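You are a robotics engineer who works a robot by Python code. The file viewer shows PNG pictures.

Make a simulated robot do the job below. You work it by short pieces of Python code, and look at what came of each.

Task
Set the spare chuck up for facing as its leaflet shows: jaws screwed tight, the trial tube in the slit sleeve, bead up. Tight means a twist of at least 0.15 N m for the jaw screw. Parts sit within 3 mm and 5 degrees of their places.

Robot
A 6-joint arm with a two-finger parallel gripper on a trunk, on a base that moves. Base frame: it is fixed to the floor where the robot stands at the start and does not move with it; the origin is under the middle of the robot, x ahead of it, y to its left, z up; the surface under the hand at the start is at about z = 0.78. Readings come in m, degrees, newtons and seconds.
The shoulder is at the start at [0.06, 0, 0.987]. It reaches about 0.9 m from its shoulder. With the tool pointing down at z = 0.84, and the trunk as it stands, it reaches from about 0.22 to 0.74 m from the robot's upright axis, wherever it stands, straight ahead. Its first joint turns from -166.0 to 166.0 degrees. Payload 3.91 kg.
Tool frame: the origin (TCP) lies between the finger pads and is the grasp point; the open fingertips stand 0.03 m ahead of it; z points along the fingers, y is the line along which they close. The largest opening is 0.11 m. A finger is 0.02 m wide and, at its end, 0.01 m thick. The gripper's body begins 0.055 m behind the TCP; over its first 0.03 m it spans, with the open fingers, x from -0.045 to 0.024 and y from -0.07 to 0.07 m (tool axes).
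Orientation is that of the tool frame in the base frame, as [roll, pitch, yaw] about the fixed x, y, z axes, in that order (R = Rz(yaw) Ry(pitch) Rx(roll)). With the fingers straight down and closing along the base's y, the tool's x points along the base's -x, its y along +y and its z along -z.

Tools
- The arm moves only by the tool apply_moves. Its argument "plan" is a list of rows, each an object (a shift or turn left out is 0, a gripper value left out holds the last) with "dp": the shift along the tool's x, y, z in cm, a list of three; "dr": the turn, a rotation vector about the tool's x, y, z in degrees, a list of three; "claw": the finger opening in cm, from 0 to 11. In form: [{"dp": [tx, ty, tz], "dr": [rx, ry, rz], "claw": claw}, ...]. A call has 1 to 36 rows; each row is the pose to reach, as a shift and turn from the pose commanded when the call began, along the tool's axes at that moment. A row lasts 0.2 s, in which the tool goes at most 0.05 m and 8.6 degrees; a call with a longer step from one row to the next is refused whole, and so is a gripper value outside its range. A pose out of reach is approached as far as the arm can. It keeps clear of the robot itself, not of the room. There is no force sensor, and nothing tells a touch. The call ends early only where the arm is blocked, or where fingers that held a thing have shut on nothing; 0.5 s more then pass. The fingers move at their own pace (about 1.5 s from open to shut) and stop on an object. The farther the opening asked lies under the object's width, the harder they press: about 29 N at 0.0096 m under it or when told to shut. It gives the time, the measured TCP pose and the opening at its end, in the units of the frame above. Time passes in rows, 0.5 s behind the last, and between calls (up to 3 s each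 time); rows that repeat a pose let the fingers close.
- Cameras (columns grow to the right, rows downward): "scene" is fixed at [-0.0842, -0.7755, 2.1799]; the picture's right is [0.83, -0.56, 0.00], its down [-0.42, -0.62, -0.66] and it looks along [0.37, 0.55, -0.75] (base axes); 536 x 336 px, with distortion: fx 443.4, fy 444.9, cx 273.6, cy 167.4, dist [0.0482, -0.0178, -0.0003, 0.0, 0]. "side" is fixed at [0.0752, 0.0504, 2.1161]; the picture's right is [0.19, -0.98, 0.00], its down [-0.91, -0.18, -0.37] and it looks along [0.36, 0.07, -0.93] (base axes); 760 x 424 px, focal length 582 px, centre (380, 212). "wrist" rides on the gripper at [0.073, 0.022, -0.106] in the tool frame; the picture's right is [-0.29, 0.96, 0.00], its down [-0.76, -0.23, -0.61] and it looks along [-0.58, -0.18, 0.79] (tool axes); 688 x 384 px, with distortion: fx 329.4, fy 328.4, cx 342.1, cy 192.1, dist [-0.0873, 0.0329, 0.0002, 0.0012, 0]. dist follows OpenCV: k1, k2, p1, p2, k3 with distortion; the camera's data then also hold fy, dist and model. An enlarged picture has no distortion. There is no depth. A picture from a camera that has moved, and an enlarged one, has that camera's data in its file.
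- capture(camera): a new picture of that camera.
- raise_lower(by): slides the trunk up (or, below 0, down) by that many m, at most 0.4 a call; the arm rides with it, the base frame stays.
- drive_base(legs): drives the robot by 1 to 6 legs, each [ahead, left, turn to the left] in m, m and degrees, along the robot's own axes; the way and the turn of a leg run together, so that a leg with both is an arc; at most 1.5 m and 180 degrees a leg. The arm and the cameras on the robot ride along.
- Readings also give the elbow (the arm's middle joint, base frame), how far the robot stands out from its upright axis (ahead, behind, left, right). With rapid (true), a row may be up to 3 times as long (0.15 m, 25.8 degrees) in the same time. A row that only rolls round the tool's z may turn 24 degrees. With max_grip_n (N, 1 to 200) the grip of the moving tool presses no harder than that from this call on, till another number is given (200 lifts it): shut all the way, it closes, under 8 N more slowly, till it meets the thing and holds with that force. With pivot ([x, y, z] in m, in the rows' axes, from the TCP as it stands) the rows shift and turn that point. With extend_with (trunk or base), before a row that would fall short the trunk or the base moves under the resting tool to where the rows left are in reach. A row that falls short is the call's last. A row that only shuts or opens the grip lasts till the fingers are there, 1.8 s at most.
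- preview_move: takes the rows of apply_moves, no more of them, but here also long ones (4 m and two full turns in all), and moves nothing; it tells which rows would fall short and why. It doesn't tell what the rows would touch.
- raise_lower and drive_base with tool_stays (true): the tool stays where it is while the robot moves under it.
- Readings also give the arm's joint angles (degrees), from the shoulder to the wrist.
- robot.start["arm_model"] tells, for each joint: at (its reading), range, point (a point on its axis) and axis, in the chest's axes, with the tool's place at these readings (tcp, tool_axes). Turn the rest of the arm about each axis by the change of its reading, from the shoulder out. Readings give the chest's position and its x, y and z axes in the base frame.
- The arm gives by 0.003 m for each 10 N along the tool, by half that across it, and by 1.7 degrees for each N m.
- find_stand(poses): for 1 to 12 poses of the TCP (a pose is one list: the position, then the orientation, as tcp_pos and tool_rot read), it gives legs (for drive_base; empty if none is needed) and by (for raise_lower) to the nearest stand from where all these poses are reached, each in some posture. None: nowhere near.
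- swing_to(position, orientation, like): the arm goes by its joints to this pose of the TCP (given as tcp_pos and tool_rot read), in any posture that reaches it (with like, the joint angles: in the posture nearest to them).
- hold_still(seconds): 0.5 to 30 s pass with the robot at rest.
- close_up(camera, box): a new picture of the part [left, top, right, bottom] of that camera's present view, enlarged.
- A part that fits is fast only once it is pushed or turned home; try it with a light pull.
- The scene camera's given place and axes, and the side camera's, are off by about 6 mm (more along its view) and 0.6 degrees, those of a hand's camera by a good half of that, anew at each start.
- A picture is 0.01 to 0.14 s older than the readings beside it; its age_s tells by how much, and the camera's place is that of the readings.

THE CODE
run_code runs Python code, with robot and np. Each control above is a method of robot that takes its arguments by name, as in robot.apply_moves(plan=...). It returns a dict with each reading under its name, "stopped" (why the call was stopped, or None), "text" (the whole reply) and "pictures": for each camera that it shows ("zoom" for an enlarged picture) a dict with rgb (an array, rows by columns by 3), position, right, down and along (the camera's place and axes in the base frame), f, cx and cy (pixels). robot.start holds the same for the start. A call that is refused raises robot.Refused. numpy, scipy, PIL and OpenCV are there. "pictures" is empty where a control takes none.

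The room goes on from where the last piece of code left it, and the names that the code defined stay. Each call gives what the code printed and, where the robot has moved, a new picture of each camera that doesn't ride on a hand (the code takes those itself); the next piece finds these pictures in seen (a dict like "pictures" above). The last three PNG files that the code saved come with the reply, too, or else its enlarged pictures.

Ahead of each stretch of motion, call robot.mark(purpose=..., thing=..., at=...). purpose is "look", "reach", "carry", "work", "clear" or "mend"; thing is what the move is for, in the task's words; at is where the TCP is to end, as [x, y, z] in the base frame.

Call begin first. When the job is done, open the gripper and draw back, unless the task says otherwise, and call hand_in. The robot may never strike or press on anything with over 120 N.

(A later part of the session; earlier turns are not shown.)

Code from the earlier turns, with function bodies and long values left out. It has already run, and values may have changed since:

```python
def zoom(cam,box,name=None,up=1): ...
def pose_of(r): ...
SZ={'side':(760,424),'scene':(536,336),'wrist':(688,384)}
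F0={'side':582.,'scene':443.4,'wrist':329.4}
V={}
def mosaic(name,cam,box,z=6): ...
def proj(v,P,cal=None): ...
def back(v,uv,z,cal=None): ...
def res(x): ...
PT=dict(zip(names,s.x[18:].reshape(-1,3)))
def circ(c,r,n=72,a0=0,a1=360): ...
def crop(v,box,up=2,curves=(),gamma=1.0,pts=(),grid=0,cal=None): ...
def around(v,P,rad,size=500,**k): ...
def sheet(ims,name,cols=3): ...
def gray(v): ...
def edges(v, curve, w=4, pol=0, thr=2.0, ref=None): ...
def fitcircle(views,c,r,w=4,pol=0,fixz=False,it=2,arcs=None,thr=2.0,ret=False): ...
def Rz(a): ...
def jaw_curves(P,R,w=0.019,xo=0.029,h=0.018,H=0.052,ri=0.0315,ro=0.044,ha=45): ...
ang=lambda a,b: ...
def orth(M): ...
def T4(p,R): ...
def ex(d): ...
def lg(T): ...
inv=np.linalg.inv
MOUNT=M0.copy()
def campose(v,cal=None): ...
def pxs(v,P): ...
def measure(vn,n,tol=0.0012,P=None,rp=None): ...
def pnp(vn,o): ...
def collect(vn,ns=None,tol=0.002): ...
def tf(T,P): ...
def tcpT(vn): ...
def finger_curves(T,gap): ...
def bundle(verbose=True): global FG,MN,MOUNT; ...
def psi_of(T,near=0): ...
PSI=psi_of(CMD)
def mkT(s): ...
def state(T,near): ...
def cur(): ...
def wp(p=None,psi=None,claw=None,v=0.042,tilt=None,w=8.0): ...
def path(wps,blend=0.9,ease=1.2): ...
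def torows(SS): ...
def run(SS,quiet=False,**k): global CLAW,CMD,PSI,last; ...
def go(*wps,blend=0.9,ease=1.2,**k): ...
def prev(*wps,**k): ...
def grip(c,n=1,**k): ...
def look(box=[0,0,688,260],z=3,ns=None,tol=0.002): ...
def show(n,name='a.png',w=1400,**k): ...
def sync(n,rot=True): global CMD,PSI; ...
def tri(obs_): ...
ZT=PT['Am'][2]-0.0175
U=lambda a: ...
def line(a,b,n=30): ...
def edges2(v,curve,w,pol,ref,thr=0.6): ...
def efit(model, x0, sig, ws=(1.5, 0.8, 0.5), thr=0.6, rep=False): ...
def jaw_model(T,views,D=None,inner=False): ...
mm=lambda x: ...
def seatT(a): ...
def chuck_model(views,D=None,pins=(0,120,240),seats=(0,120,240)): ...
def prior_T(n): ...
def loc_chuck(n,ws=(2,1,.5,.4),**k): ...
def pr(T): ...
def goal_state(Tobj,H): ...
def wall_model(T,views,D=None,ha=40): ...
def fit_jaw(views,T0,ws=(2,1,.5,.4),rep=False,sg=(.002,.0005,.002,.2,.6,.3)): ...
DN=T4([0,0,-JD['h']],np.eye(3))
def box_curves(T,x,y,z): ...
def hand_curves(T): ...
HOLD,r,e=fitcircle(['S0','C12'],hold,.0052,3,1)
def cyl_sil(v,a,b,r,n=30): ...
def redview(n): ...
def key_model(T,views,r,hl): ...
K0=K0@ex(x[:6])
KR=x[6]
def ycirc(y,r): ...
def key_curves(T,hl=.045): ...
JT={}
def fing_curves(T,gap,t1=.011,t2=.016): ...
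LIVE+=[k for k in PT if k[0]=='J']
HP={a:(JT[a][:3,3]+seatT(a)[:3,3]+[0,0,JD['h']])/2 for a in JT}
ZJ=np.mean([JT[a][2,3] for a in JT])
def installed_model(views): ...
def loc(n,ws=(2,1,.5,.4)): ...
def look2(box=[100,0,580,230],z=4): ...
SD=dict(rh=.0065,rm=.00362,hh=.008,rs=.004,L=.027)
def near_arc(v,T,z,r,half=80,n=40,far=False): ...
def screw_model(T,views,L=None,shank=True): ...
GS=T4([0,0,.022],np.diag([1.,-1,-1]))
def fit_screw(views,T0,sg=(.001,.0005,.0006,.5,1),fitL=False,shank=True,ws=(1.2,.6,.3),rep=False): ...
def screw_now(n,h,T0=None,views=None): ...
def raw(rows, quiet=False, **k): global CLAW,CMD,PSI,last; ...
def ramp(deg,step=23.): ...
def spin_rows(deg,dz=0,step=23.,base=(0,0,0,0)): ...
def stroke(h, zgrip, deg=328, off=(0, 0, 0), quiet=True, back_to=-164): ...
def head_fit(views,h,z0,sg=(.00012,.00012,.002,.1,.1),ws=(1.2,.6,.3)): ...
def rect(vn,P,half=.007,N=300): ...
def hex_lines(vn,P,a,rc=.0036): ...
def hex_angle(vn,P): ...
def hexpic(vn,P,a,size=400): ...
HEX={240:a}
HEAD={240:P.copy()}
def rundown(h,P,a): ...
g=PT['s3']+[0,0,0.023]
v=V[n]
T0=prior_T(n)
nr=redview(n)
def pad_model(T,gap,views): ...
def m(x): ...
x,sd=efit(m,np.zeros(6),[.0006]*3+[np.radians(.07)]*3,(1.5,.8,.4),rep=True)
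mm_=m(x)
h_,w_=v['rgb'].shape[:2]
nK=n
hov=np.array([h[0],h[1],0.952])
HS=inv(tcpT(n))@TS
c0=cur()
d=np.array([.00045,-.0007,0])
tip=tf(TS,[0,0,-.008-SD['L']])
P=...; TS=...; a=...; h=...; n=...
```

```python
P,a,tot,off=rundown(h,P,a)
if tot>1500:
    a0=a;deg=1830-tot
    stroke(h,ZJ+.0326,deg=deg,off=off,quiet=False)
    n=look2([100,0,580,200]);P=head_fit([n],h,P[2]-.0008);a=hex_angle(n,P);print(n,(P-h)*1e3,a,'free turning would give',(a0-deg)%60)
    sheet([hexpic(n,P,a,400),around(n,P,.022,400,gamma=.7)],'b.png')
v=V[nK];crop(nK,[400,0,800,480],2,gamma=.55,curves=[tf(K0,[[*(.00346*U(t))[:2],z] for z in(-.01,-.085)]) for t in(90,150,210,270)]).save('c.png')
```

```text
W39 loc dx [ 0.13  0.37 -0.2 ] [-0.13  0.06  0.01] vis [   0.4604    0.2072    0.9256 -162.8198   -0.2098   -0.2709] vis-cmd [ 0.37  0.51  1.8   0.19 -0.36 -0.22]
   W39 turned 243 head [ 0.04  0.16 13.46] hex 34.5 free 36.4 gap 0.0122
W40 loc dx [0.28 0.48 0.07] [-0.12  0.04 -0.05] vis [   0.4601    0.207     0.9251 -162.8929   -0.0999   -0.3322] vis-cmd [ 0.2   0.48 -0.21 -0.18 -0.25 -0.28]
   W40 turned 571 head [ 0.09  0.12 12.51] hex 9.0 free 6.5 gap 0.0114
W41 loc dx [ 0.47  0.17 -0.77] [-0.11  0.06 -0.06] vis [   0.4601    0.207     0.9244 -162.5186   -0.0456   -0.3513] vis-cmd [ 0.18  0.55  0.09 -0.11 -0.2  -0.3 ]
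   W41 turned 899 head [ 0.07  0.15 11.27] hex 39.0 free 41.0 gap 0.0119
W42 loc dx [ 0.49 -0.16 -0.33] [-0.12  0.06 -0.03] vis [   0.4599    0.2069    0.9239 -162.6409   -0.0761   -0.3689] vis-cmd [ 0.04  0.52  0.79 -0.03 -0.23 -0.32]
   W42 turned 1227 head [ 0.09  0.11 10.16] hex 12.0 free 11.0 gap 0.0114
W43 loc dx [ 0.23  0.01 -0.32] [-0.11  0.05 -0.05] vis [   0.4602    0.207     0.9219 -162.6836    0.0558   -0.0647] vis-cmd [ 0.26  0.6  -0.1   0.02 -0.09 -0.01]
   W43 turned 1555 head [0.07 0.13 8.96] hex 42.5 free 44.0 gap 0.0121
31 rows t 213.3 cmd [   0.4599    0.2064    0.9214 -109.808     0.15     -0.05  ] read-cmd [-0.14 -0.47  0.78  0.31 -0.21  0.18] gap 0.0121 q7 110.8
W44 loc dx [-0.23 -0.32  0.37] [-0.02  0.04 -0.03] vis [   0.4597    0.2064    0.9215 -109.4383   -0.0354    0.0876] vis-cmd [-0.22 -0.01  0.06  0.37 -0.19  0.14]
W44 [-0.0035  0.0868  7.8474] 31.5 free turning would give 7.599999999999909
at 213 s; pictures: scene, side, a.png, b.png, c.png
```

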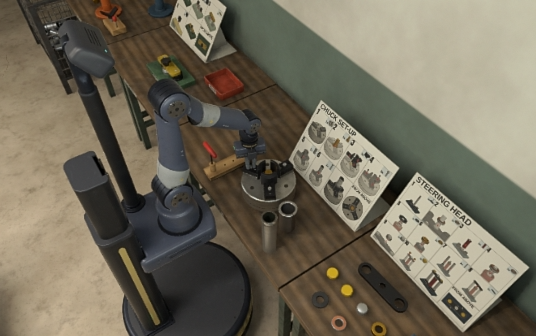

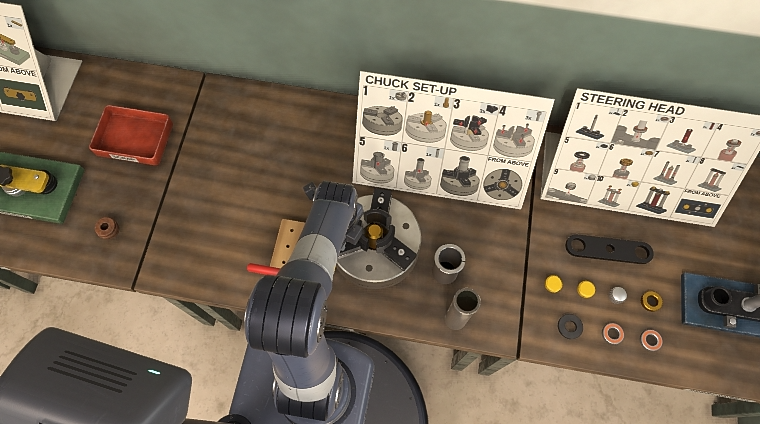

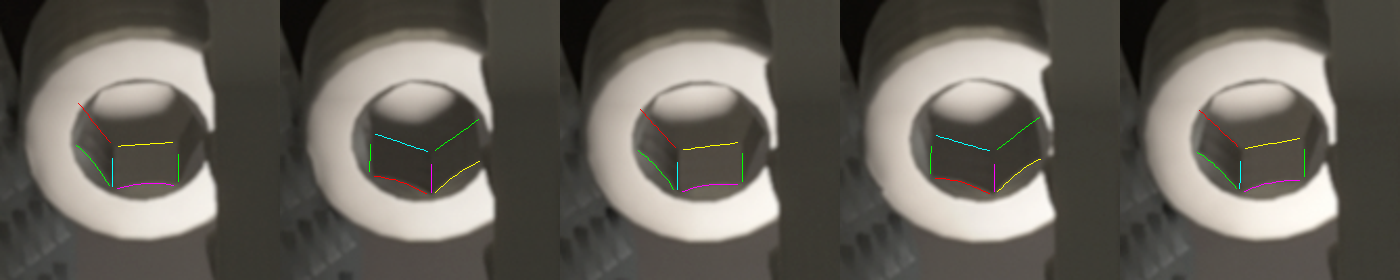

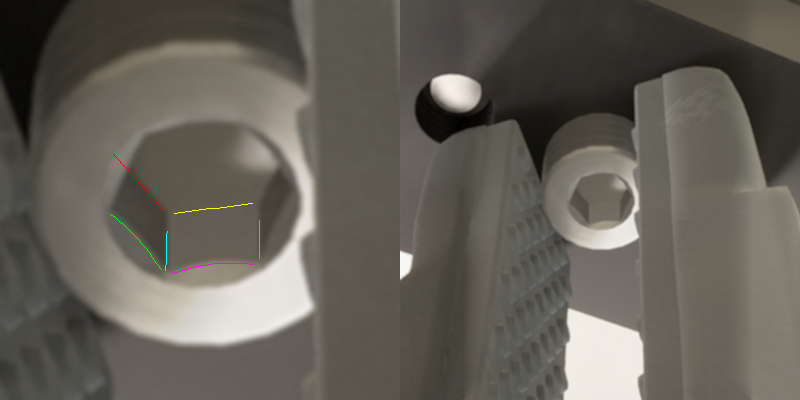

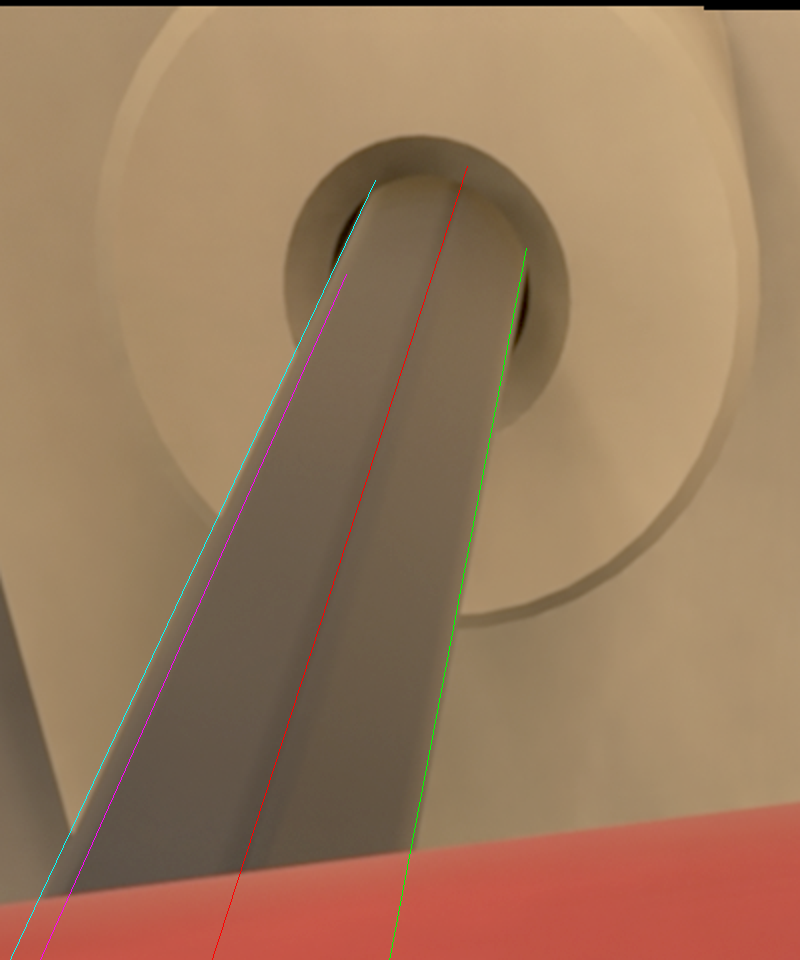

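```python
HEX[120]=a;HEAD[120]=P.copy()
c0=cur()
robot.mark(purpose='clear',thing='jaw screw',at=[float(c0[0]),float(c0[1]),0.985])
grip(1.9)
g=K0[:3,3].copy();kp=-90+0.33
robot.mark(purpose='reach',thing='hex key for the jaw screws',at=list(map(float,g)))
W=[wp([c0[0],c0[1],0.965],c0[3]+5,1.9,v=0.02,tilt=[0,0]),wp([g[0]+.05,g[1]-.06,0.995],kp,3.4,v=.035),wp([g[0],g[1],0.99],kp,v=.035),wp(g+[0,0,.004],v=0.018)]
prev(*W);go(*W)
n=look([100,0,580,240],z=4,ns=['hold']);show(n,w=1100,gamma=.7,curves=key_curves(K0)+[circ(HOLD,.00513),circ(HOLD-[0,0,.0012],.012)])
mosaic('C22','scene',[185,100,314,211]);mosaic('S6','side',[315,180,441,290])
ims=[]
for a_ in(0,120,240):
    P=head_fit(['S6','C22'],HP[a_],ZJ+.008,sg=(.001,.001,.002,.1,.1));HEAD[a_]=P;print(a_,(P-seatT(a_)[:3,3])*1e3,HEX[a_],hex_angle('S6',P));ims.append(hexpic('S6',P,HEX[a_],350))
    JT[a_]=fit_jaw(['S6','C22'],JT[a_],sg=(.001,.001,.0005,.1,.1,.5),ws=(1,.6,.5));print(pr(inv(seatT(a_))@JT[a_]@DN))
sheet(ims,'b.png')
```

```text
1 rows t 213.8 cmd [   0.4599    0.2064    0.9214 -109.808     0.15     -0.05  ] read-cmd [ 0.26  0.03  0.48 -0.29 -0.24  0.08] gap 0.019 q [-1.6, 14.0, 0.0, 111.7, -0.1, 54.4, 111.5] chest z 0.9875
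every row is in reach
12 rows t 216.7 cmd [  0.3605   0.3432   0.9278 -89.67     0.      -0.    ] read-cmd [-0.24 -0.24 -0.17  0.17 -0.3  -0.  ] gap 0.034 q [-34.2, 5.2, 0.0, 120.4, -0.3, 54.5, 123.7] chest z 0.9875
W45 [] vis [  0.3614   0.3417   0.9266 -89.4861  -0.4325  -0.0032] vis-cmd [ 0.83 -1.53 -1.22  0.18 -0.43 -0.  ]
0 [-0.0078 -0.0511 26.0262] 27.5 31.0
(array([ 0.59,  0.1 , -0.14]), array([ 0.06, -0.03,  0.02]))
120 [-0.0748 -0.0137 26.0167] 31.5 41.0
(array([-0.38,  0.2 ,  0.31]), array([ 0.08, -0.01, -0.07]))
240 [-0.0758 -0.1057 26.0685] 54.0 57.0
(array([ 0.02, -0.11,  0.56]), array([-0.01, -0.09,  0.59]))
at 217 s; pictures: scene, side, a.png, b.png
```

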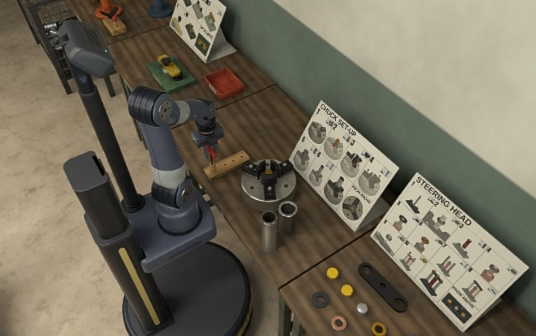

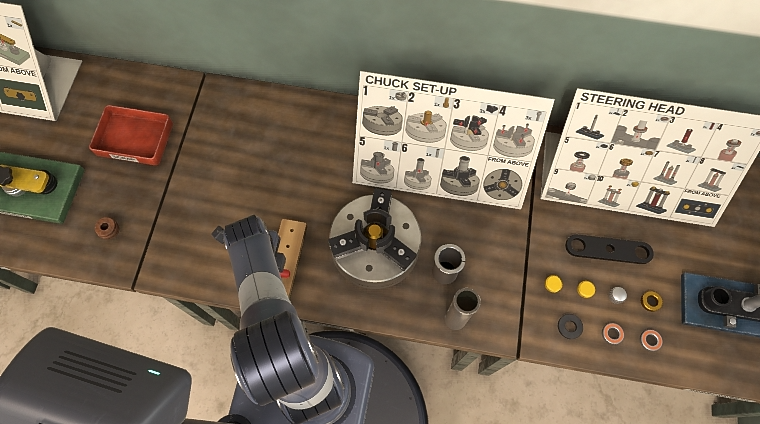

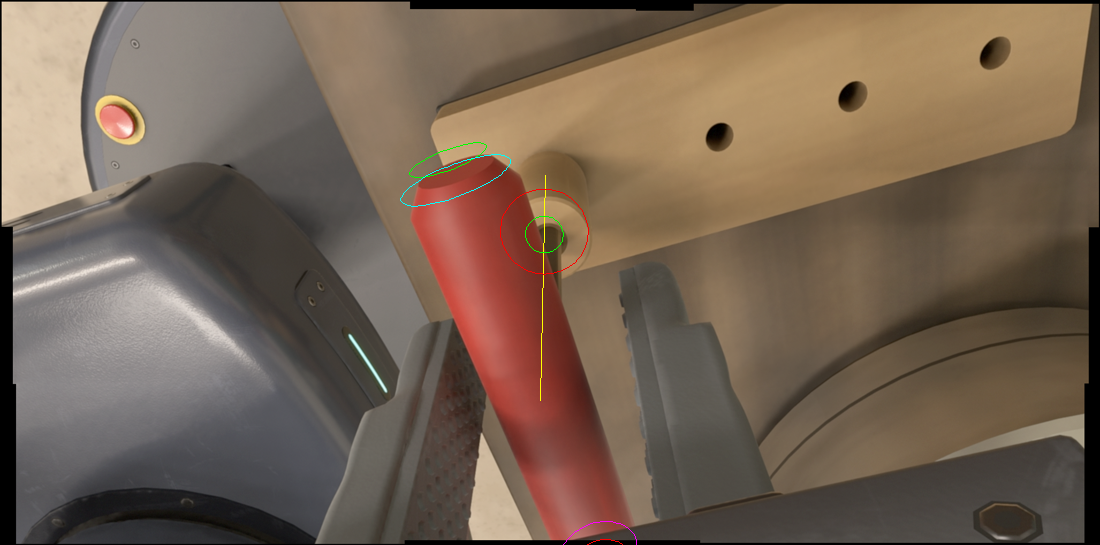

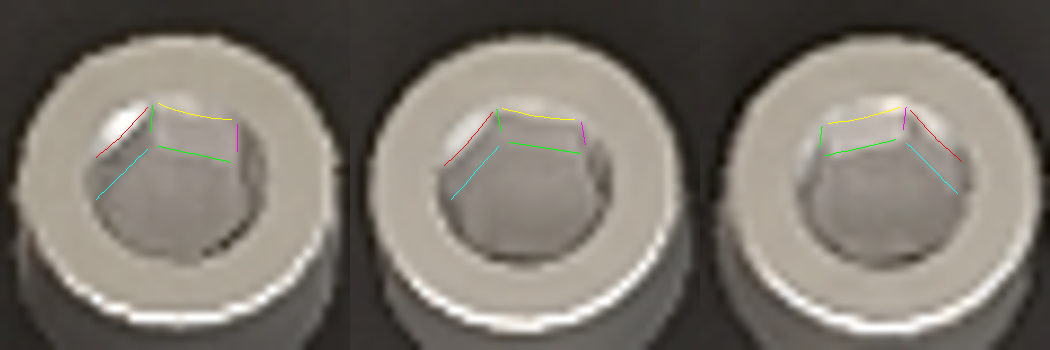

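```python
BH=[]
for s_ in('s1','s2','s3'):
    c,r,e=fitcircle(['C22'],[*PT[s_][:2],ZT+.020],.0042,3,1,True);print(c,r,e)
x,sd=efit(lambda x:[('C22',circ([*PT[s_][:2],x[0]],x[1],40),1,[*PT[s_][:2],x[0]]) for s_ in('s1','s2','s3')],[ZT+.02,.0042],[.002,.001]);print(x)
BH=[np.array([*PT[s_][:2],x[0]]) for s_ in('s1','s2','s3')];BR=x[1]
def block_model(vn): return [(vn,circ(c,BR,40),1,c) for c in BH]+[(vn,circ(HOLD,.00513,60),1,HOLD),(vn,circ(HOLD-[0,0,.0012],.012,60),0,HOLD)]
def handle_model(T,views):
    L=[]
    for v in views:
        L+=cyl_sil(v,tf(T,[0,-.040,0]),tf(T,[0,.040,0]),KR,50)
        for s in(1,-1): L.append((v[:-1],tf(T,ycirc(s*.045,.0059)),0,tf(T,[0,s*.045,0])))
    return L
nr=redview(n);v=V[n];T0=prior_T(n)
def m(x):
    T=T0@ex(x);v['T']=V[nr]['T']=T@MOUNT
    return block_model(n)+handle_model(K0,[nr])
x,sd=efit(m,np.zeros(6),[.0006]*3+[np.radians(.07)]*3,(2,1,.5,.3),thr=.3,rep=True);mm_=m(x);print(x,state(tcpT(n),PSI),pr(inv(tcpT(n))@K0))
show(n,w=1100,gamma=.7,curves=[q[1] for q in mm_])
```

```text
[0.4963 0.3453 0.8004] 0.004132817719539977 0.030278044134933457
[0.4563 0.345  0.8004] 0.004174865399777284 0.025272540890539184
[0.4163 0.3448 0.8004] 0.004182572066741044 0.034598392646351894
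[0.802  0.0042]
inl [(30, -0.2), (40, -0.5), (30, -0.2), (32, -0.5), (39, 0.0), (43, -0.5), (0, -1.9), (69, -0.0), (0, None)]
[ 0.001   0.0001  0.0012 -0.0016  0.      0.0005] [  0.3607   0.3434   0.926  -89.5209  -0.3579  -0.0882] (array([-0.17, -0.19,  2.23]), array([-126.91, -127.24,    0.26]))
at 217 s; pictures: a.png
```

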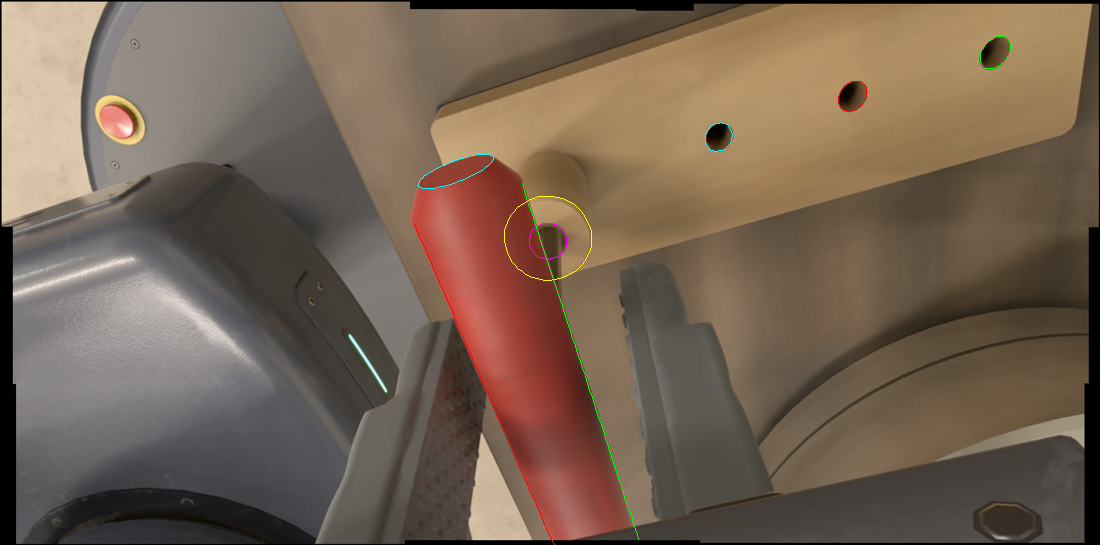

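```python
HK=inv(tcpT(n))@K0;KEYST=state(tcpT(n),PSI);sync(n)
grip(0,max_grip_n=18)
c0=cur();h=HEAD[120]
robot.mark(purpose='carry',thing='hex key for the jaw screws',at=[float(h[0]),float(h[1]),1.02])
go(wp(c0[:3]+[0,0,.075],v=0.016),wp(c0[:3]+[0,0,.13],v=0.03),wp([h[0],h[1],1.066],-87,v=.035),wp([h[0],h[1],1.048],v=.012),blend=.7)
n=look2([100,0,580,240]);nr=redview(n)
mosaic('C23','scene',[210,115,299,196])
TK=tcpT(n)@HK
show(n,w=1100,gamma=.7,curves=key_curves(TK));around('C23',tf(TK,[0,0,-.07]),.08,800,curves=key_curves(TK),gamma=.7).save('b.png')
```

```text
1 rows t 217.9 cmd [  0.3607   0.3434   0.926  -89.5209  -0.3579  -0.0882] read-cmd [-1.73  0.48  1.2   0.02 -0.14 -0.02] gap 0.017 q [-34.6, 5.2, 0.0, 120.4, -0.6, 54.7, 124.2] chest z 0.9875
15 rows t 221.4 cmd [  0.4599   0.2066   1.048  -87.      -0.3579  -0.0882] read-cmd [-0.43 -0.65  2.2   0.    0.17 -0.12] gap 0.017 q [-1.4, 3.1, 0.0, 98.6, -0.2, 78.2, 88.3] chest z 0.9875
W46 loc dx [ 0.14 -0.61  0.08] [ 0.05 -0.06 -0.06] vis [  0.4592   0.2055   1.0497 -86.9609  -0.2718  -0.1348] vis-cmd [-0.73 -1.2   1.73  0.04  0.09 -0.05]
at 221 s; pictures: scene, side, a.png, b.png
```

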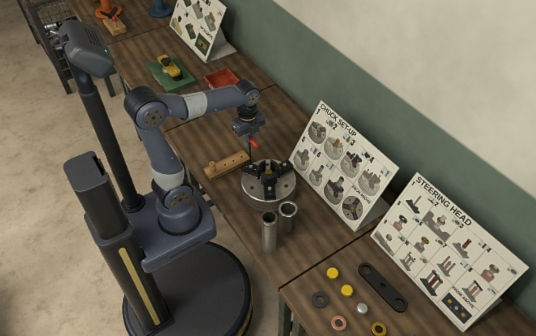

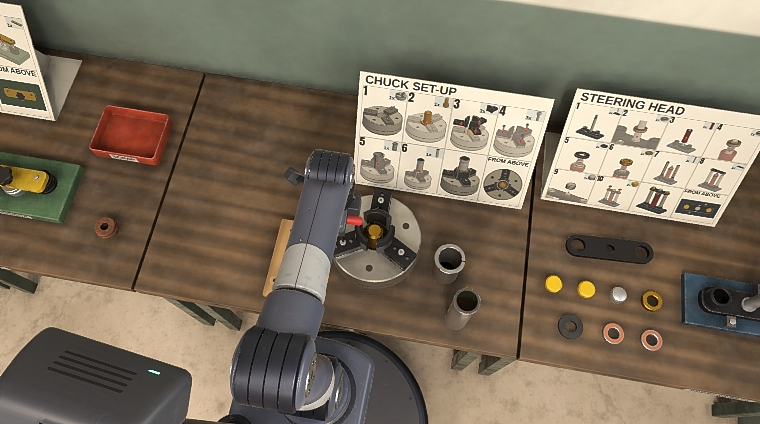

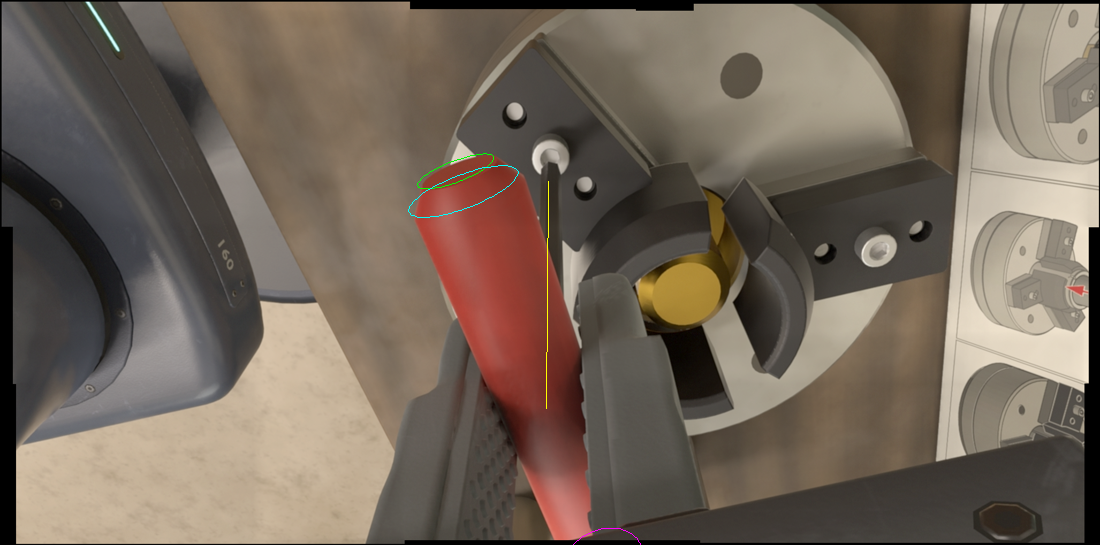

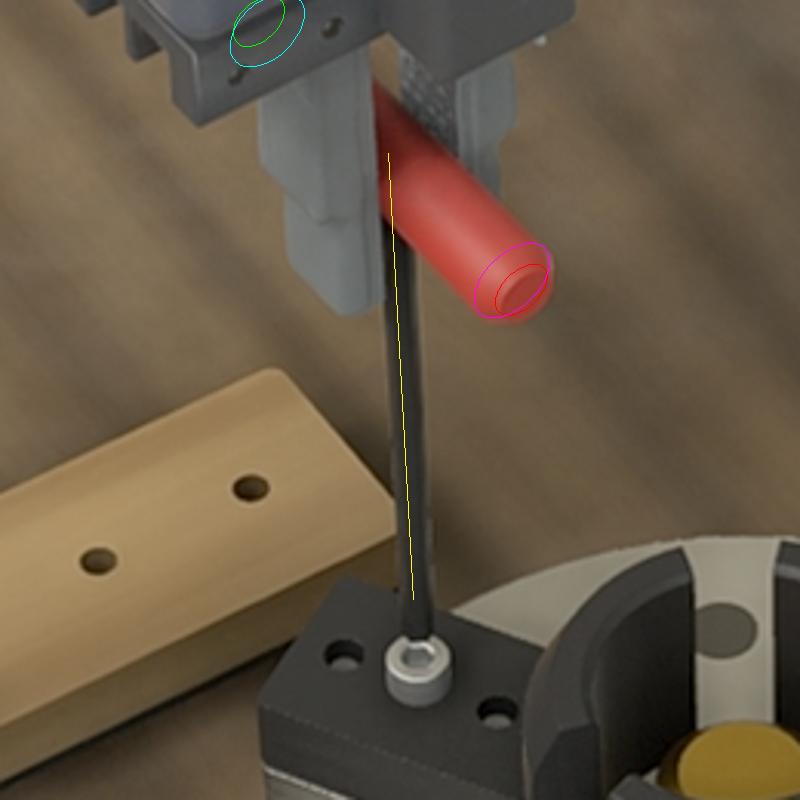

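```python
KD=dict(L=.14,rc=.00343)
def shaft_model(T,views,D=None):
    D=D or KD;L=[];Lk=D['L']
    C=np.array([D['rc']*U(90+60*k) for k in range(6)])
    for v in views:
        o=tf(inv(T),campose(V[v])[0]);d=o[:2]/np.linalg.norm(o[:2]);s=C[:,:2]@np.array([-d[1],d[0]])
        for k in(s.argmax(),s.argmin()): L.append((v,tf(T,line(C[k]+[0,0,-.05],C[k]+[0,0,-Lk+.002],60)),1,tf(T,[0,0,-.1])))
        for k in range(6):
            mid=(C[k]+C[(k+1)%6])/2
            if mid[:2]@d>0.0012: L.append((v,tf(T,line(C[k],C[(k+1)%6],14)[2:-2]+[0,0,-Lk]),1,tf(T,[0,0,-Lk+.0005])))
    return L
def fit_key(T0,hv,sv,fitL=False,rep=False,ws=(1.5,.8,.4)):
    def m(x):
        T=T0@ex(x[:6]);return handle_model(T,hv)+shaft_model(T,sv,dict(L=KD['L']+x[6],rc=KD['rc']+x[7]))
    x,sd=efit(m,np.zeros(8),[.0008]*3+[.01]*3+([.003,.0002] if fitL else [1e-5,1e-6]),ws,thr=.4,rep=rep)
    if fitL: KD['L']+=x[6];KD['rc']+=x[7];print(KD,sd)
    return T0@ex(x[:6])
def small(name,cam,P):
    o,R=campose(dict(cam=cam));q=(np.asarray(P)-o)@R;W_,H_=SZ[cam];c={'side':(380,212),'scene':(273.6,167.4)}[cam]
    u=c[0]+F0[cam]*q[0]/q[2];w=c[1]+F0[cam]*q[1]/q[2];mosaic(name,cam,[u-10,w-10,u+10,w+10]);return name
small('S7','side',h+[0,0,.03])
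TK=fit_key(tcpT(n)@HK,[nr],[n,'C23','S7'],True,True);tip=tf(TK,[0,0,-KD['L']]);print('in hand',pr(inv(HK)@inv(tcpT(n))@TK),'tip-head',(tip-h)*1e3,'hex',hex_angle('S7',h))
vs=(n,'C23','S7')
sheet([around(v,h+[0,0,.006],.014,500,curves=[q[1] for q in shaft_model(TK,[v])]+[circ(h,.00375)]+hex_lines(v,h,33),gamma=.7) for v in vs]+[around(v,h+[0,0,.006],.014,500,gamma=.9) for v in vs],'a.png')
```

```text
inl [(10, -0.4), (28, -0.4), (55, 0.2), (0, None), (31, -0.1), (41, -0.0), (9, 0.4), (10, -0.4), (52, -0.1), (35, 0.5), (10, 0.2), (10, 0.4), (10, -0.2), (30, -0.4), (16, -0.1), (10, 0.1), (10, -0.2)]
{'L': np.float64(0.14221060802522642), 'rc': np.float64(0.003279522593601507)} [0.0001 0.0001 0.0002 0.0006 0.0007 0.0009 0.0003 0.    ]
in hand (array([0.73, 0.13, 1.59]), array([-0.07,  0.08, -0.17])) tip-head [-0.3034 -1.2998  8.8311] hex 48.0
at 221 s; pictures: a.png
```

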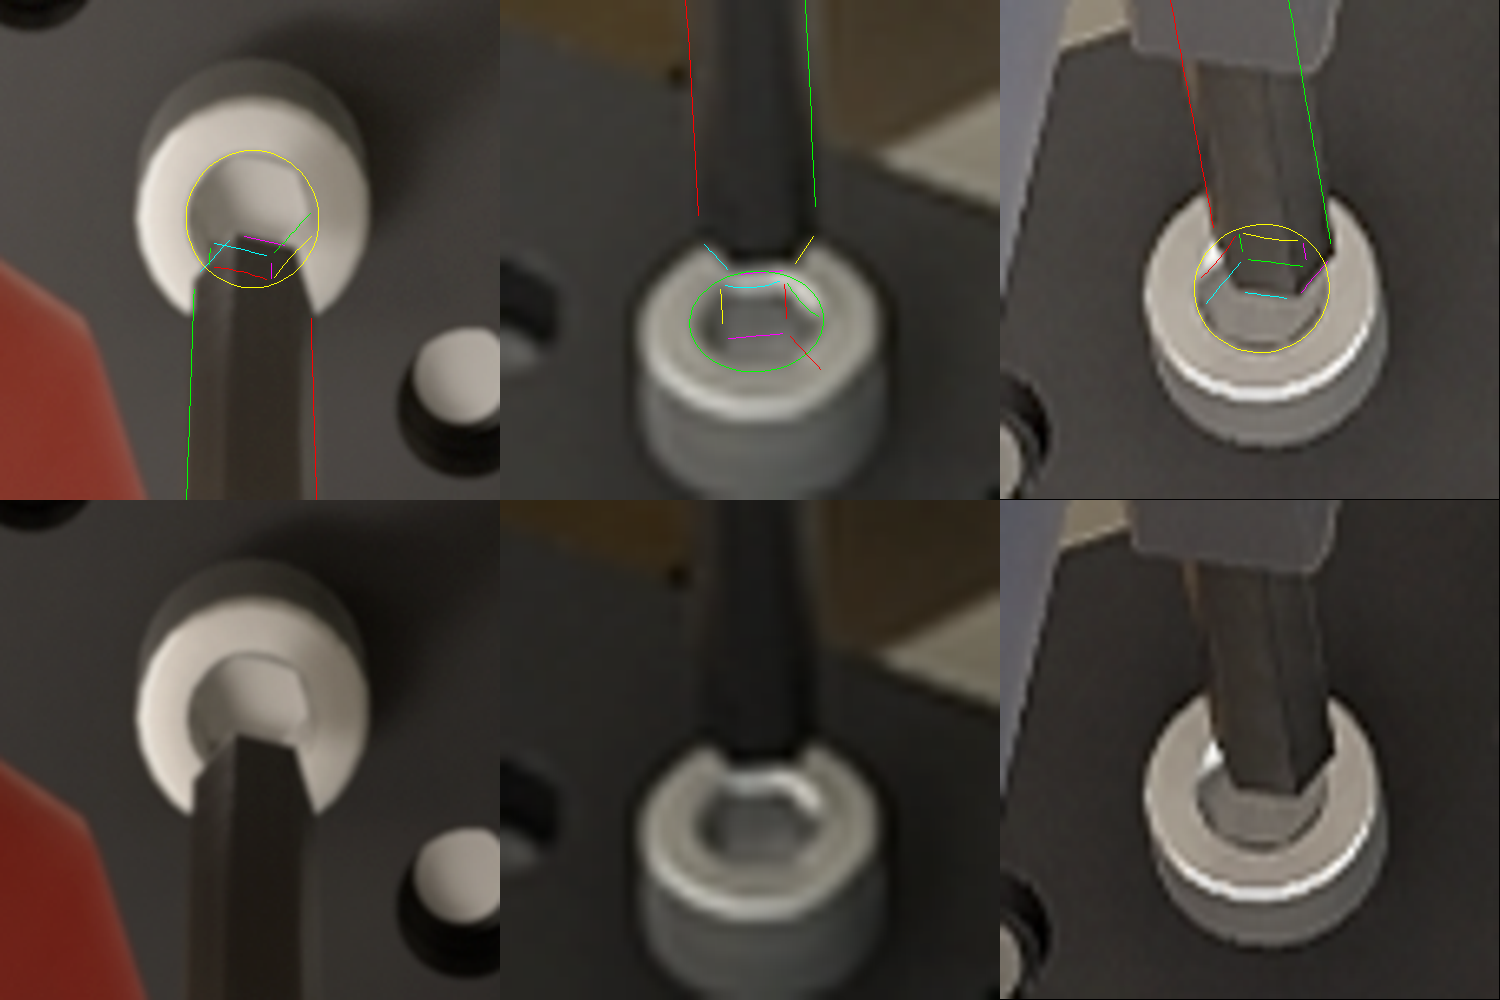

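```python
HK=inv(tcpT(n))@TK
NK=[0]
def key_look(h,hexa,pic=True,ws=(1.2,.7,.4)):
    global HK,TK,tip,n
    NK[0]+=1;n=look2([172,0,516,240]);nr=redview(n)
    cs=small('Ck%d'%NK[0],'scene',h+[0,0,.05]);ss=small('Sk%d'%NK[0],'side',h+[0,0,.03])
    TK=fit_key(tcpT(n)@HK,[nr],[n,cs,ss],ws=ws);tip=tf(TK,[0,0,-KD['L']]);H2=inv(tcpT(n))@TK
    print('  in hand',pr(inv(HK)@H2),'tip-head',np.round((tip-h)*1e3,2),'key angle',round((ang(TK[:3,1],np.zeros(3)))%60,1));HK=H2
    if pic:
        vs=(n,cs,ss);sheet([around(v,h+[0,0,.003],.012,400,curves=[q[1] for q in shaft_model(TK,[v])]+[circ(h,.00375)],gamma=.7) for v in vs]+[around(v,h+[0,0,.003],.012,400,gamma=.9) for v in vs],'a.png')
sync(n);c0=cur();d=(h+[0,0,.0012]-tip)
go(wp(c0[:3]+d*[1,1,.6],-85.5,v=0.004),wp(c0[:3]+d,v=0.004),blend=.4,ease=.8)
key_look(h,34)
```

```text
3 rows t 222.3 cmd [  0.4595   0.2068   1.0421 -85.5     -0.2718  -0.1348] read-cmd [-0.4   0.95 -0.4  -0.2  -0.02  0.01] gap 0.017 q [-1.7, 3.6, 0.0, 99.6, -0.2, 76.7, 87.3] chest z 0.9875
W47 loc dx [-0.14  0.28  0.42] [ 0.06 -0.04 -0.08] vis [  0.4597   0.207    1.0409 -85.6052  -0.3315  -0.1037] vis-cmd [ 0.19  0.22 -1.19 -0.11 -0.06  0.03]
  in hand (array([-0.18, -0.15, -0.84]), array([ 0.23, -0.11, -0.04])) tip-head [ 0.16  0.5  -0.83] key angle 34.0
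at 222 s; pictures: scene, side, a.png
```

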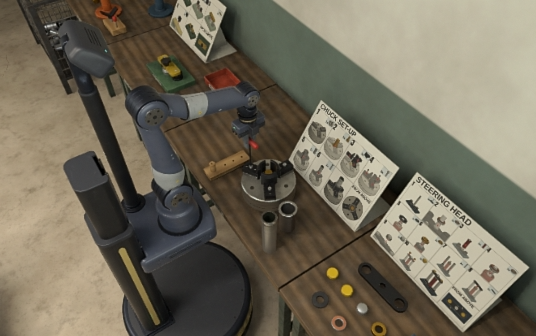

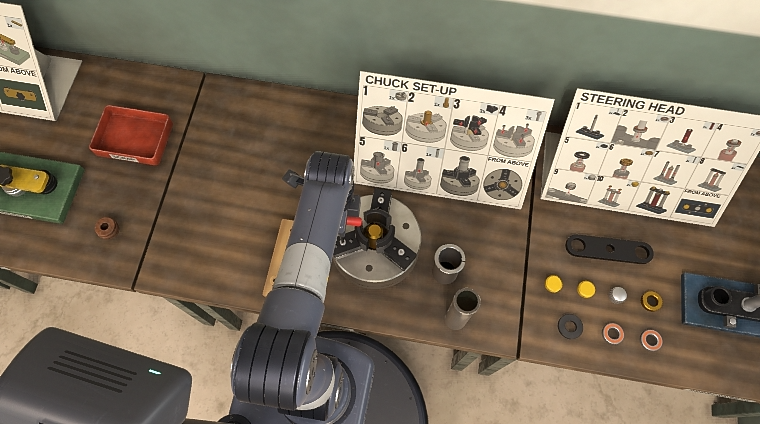

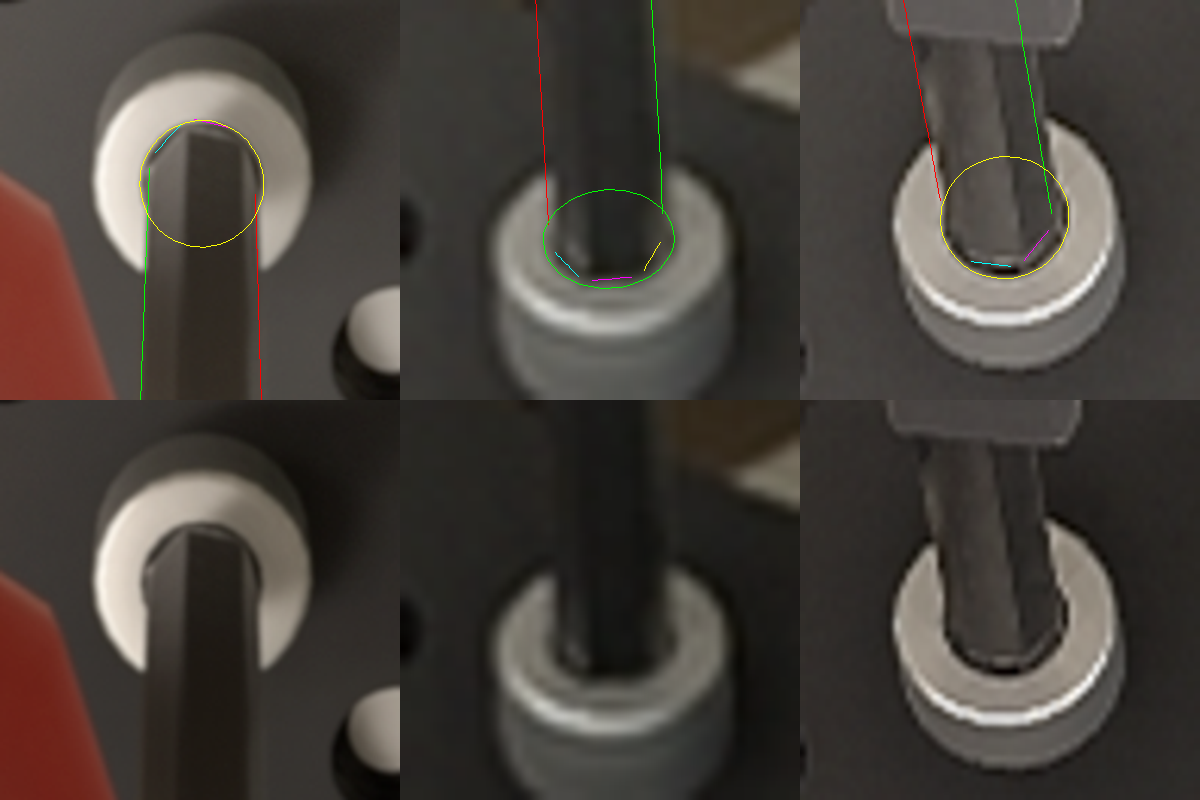

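```python
robot.mark(purpose='work',thing='jaw screw',at=[float(h[0]),float(h[1]),1.036])
c0=cur();go(wp(c0[:3]+[0,-.0001,-.0062],v=0.003),ease=.8)
key_look(h,34)
```

```text
3 rows t 223.1 cmd [  0.4595   0.2067   1.0359 -85.5     -0.2718  -0.1348] read-cmd [-0.3   0.75  1.7  -0.2  -0.02  0.01] gap 0.017 q [-1.8, 3.8, 0.0, 100.3, -0.3, 75.8, 87.4] chest z 0.9876
W48 loc dx [-0.05  0.68  0.61] [-0.01 -0.03 -0.04] vis [  0.4595   0.207    1.0364 -85.6514  -0.3625  -0.1392] vis-cmd [-0.04  0.3   0.55 -0.15 -0.09 -0.  ]
  in hand (array([0.49, 0.43, 1.93]), array([-0.33,  0.32,  0.15])) tip-head [-0.24 -0.02 -3.36] key angle 34.1
at 223 s; pictures: scene, side, a.png
```

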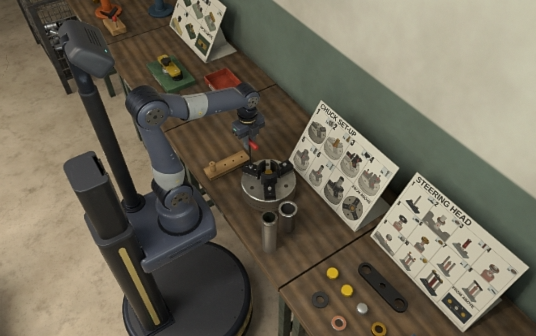

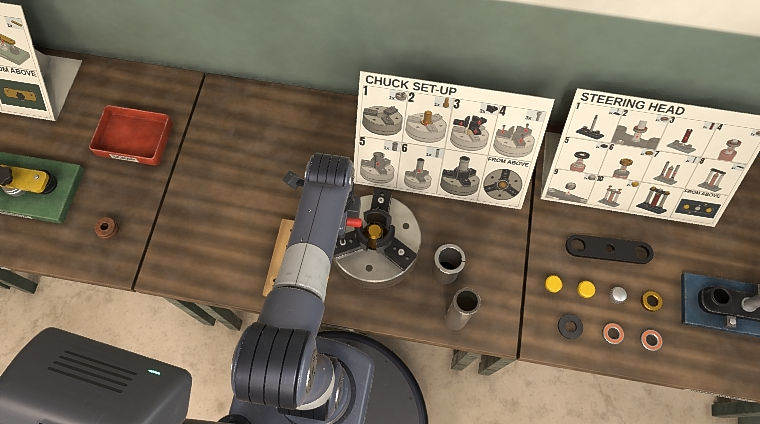

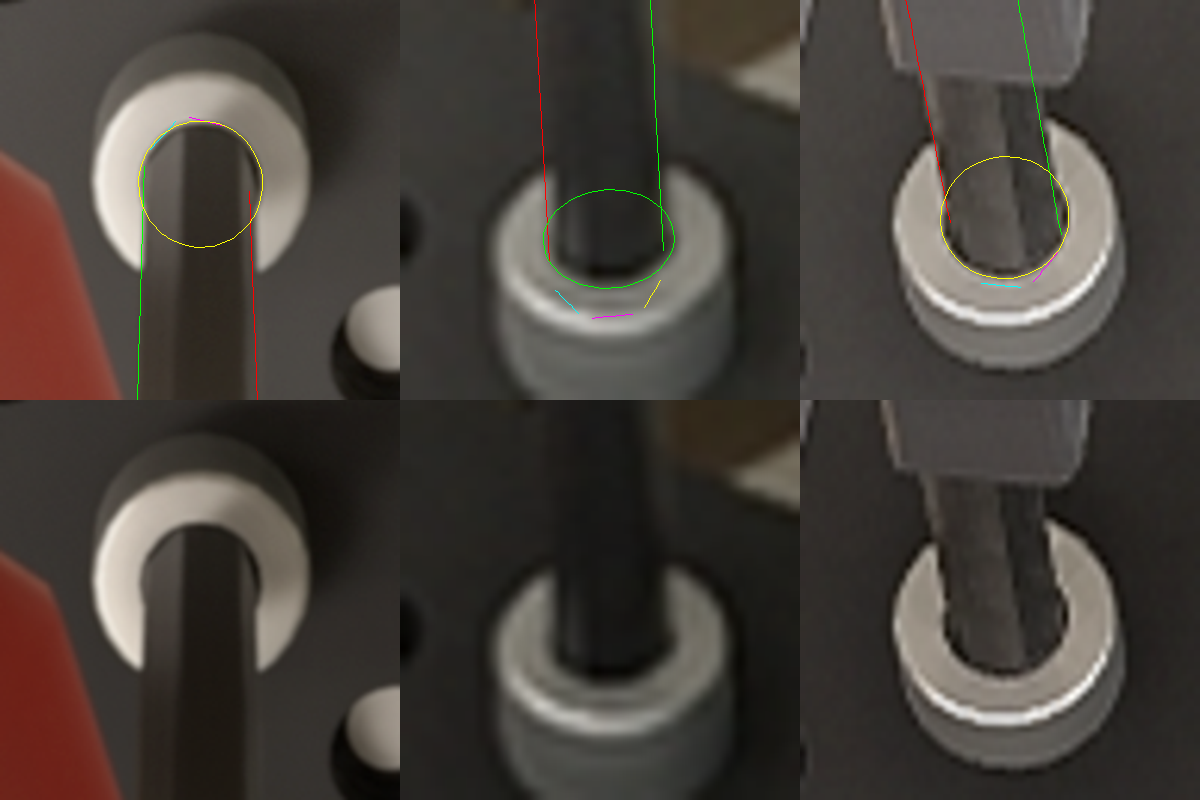

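```python
def handle_inhand(n):
    nr=n+'r'
    if nr not in V: redview(n)
    T=tcpT(n);H0=T4([0,0,.0022],np.array([[0,1.,0],[1,0,0],[0,0,-1]]))
    x,sd=efit(lambda x:handle_model(T@H0@ex(x),[nr])[:3],np.zeros(6),[.002,.002,1e-5,1e-5,1e-5,.1],(3,1.5,.6,.3),thr=.4)
    return np.round([x[0]*1e3,x[1]*1e3,np.degrees(x[5])],2)
for k in('W45','W46','W47','W48'): print(k,handle_inhand(k))
def twist(deg,step=6):
    global n
    raw(spin_rows(deg,0,step));n=look2([100,0,580,240]);print('  handle in hand',handle_inhand(n))
twist(22)
sheet([around(n,h+[0,0,.003],.012,400,gamma=.9),around(n,tcpT(n)[:3,3],.05,400,gamma=.9)],'a.png')
```

```text
W45 [-0.18 -0.22 -0.05]
W46 [ 0.09 -0.49 -0.33]
W47 [ 0.12 -0.49 -0.3 ]
W48 [ 0.12 -0.49 -0.28]
5 rows t 224.5 cmd [   0.4595    0.2067    1.0359 -107.5      -0.2718   -0.1348] read-cmd [-0.1   0.95  1.5   0.7   0.08  0.19] gap 0.0177 q7 108.3
W49 loc dx [ 0.05 -0.11 -0.02] [ 0.04 -0.1  -0.12] vis [   0.4597    0.2074    1.0364 -106.6633   -0.3148    0.173 ] vis-cmd [ 0.2   0.73  0.47  0.84 -0.04  0.31]
  handle in hand [ 0.28 -0.42  2.6 ]
at 224 s; pictures: scene, side, a.png
```

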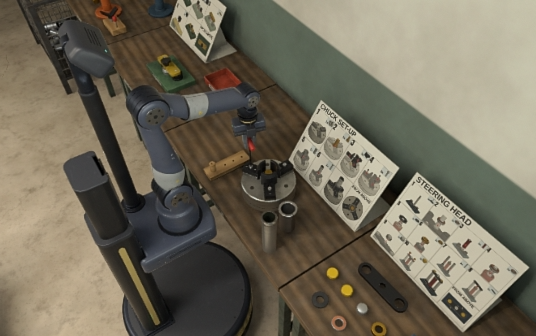

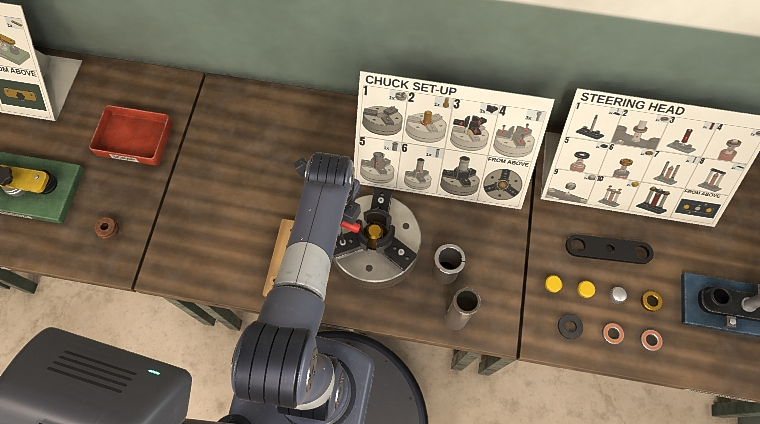

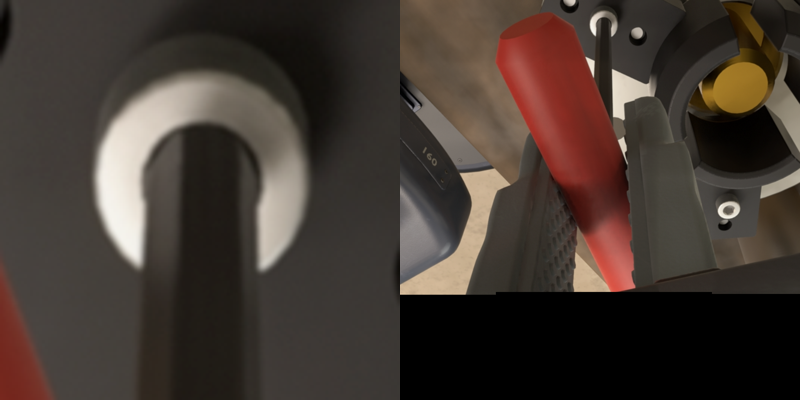

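```python
def next_screw(a_,psi):
    global h,HK
    raw([(0,0,0,-4,None),(0,0,0,-7.5,None)],True)
    c0=cur();h=HEAD[a_]
    robot.mark(purpose='carry',thing='hex key for the jaw screws',at=[float(h[0]),float(h[1]),1.041])
    go(wp(c0[:3]+[0,0,.009],v=.006),wp([c0[0],c0[1],1.09],v=0.025),wp([h[0],h[1],1.09],psi,v=.035),wp([h[0],h[1],1.048],v=.014),blend=.6)
    HK=HK46.copy();key_look(h,0,ws=(2,1.2,.7,.4));print('  handle',handle_inhand(n))
HK46=inv(tcpT('W46'))@fit_key(tcpT('W46')@inv(tcpT('W45'))@K0,['W46r'],['W46','C23','S7'])
next_screw(0,-90)
```

```text
12 rows t 227.9 cmd [  0.5733   0.1431   1.048  -90.      -0.2718  -0.1348] read-cmd [ 0.36  0.55 -0.2  -0.3  -0.03  0.04] gap 0.017 q [7.2, 21.2, 0.0, 78.3, -0.3, 80.3, 83.0] chest z 0.9875
W50 loc dx [-0.19  1.07  0.33] [ 0.17 -0.13 -0.05] vis [  0.5746   0.1429   1.0472 -90.2912  -0.5225   0.108 ] vis-cmd [ 1.25 -0.22 -0.79 -0.29 -0.25  0.24]
  in hand (array([ 0.03,  0.17, -0.06]), array([-0.16, -0.03,  0.63])) tip-head [ 1.2  -1.18  6.24] key angle 30.0
  handle [ 0.16 -0.25  0.21]
at 228 s; pictures: scene, side, a.png
```

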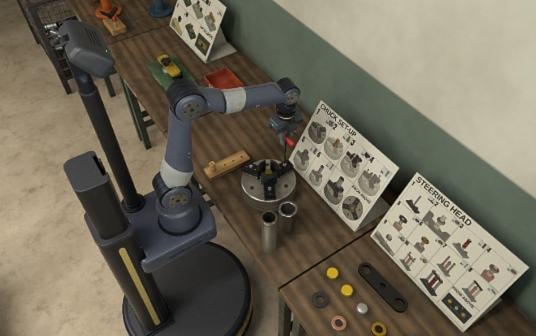

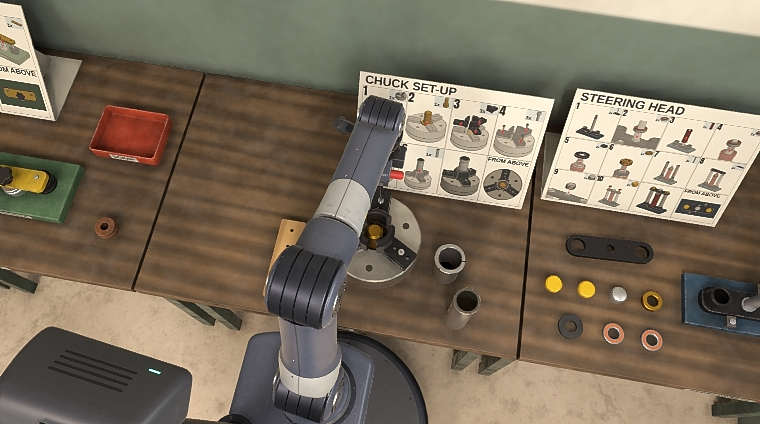

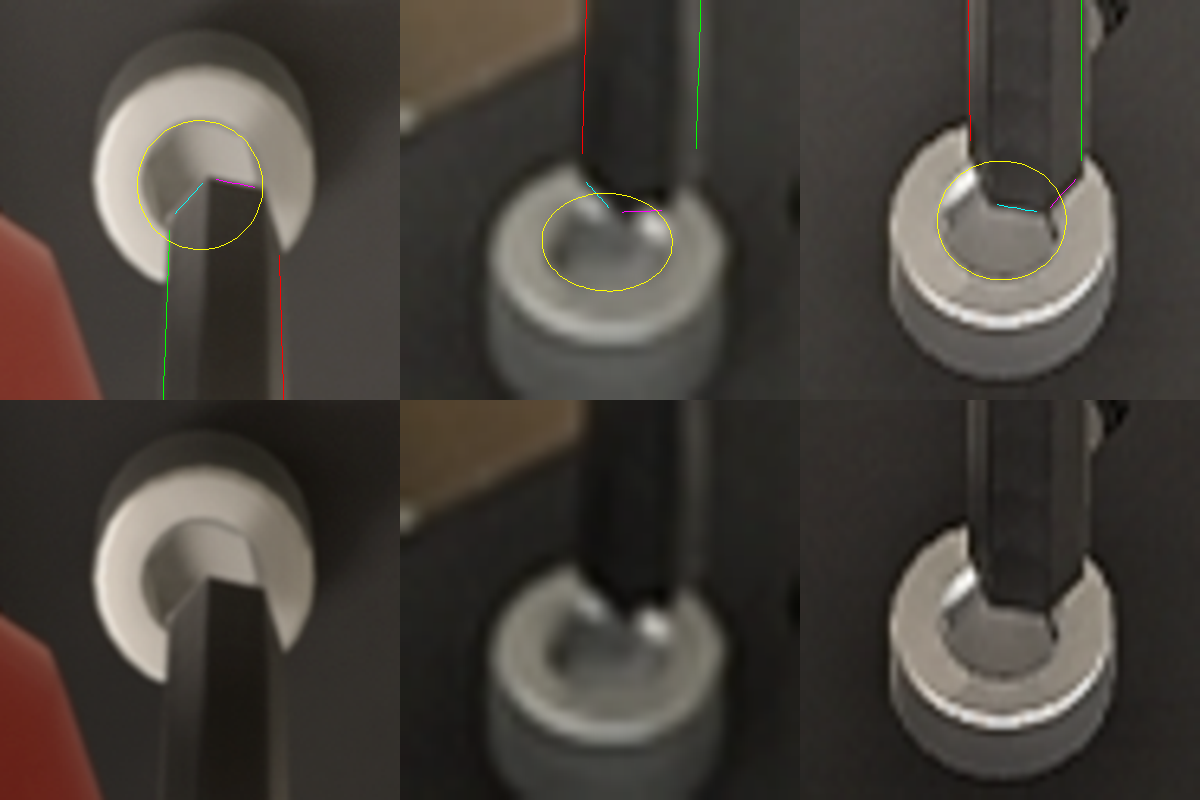

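```python
sync(n);c0=cur();d=(h+[0,0,.0018]-tip)
go(wp(c0[:3]+d*[1,1,.6],v=0.004),wp(c0[:3]+d,v=0.004),blend=.4,ease=.8)
key_look(h,30,ws=(.8,.5,.3))
```

```text
3 rows t 229.0 cmd [  0.5734   0.1441   1.0428 -90.2912  -0.5225   0.108 ] read-cmd [-0.79  0.8   0.23 -0.01  0.22 -0.31] gap 0.017 q [6.9, 21.1, 0.0, 79.1, -0.4, 79.5, 83.3] chest z 0.9875
W51 loc dx [ 0.67  0.34 -0.59] [ 0.22 -0.15 -0.04] vis [  0.5735   0.1451   1.0428 -90.2842  -0.5048   0.0582] vis-cmd [ 0.09  0.99  0.05  0.01  0.02 -0.05]
  in hand (array([-0.01,  0.  , -0.01]), array([ 0.05, -0.01, -0.05])) tip-head [0.23 1.17 1.83] key angle 30.0
at 229 s; pictures: scene, side, a.png
```

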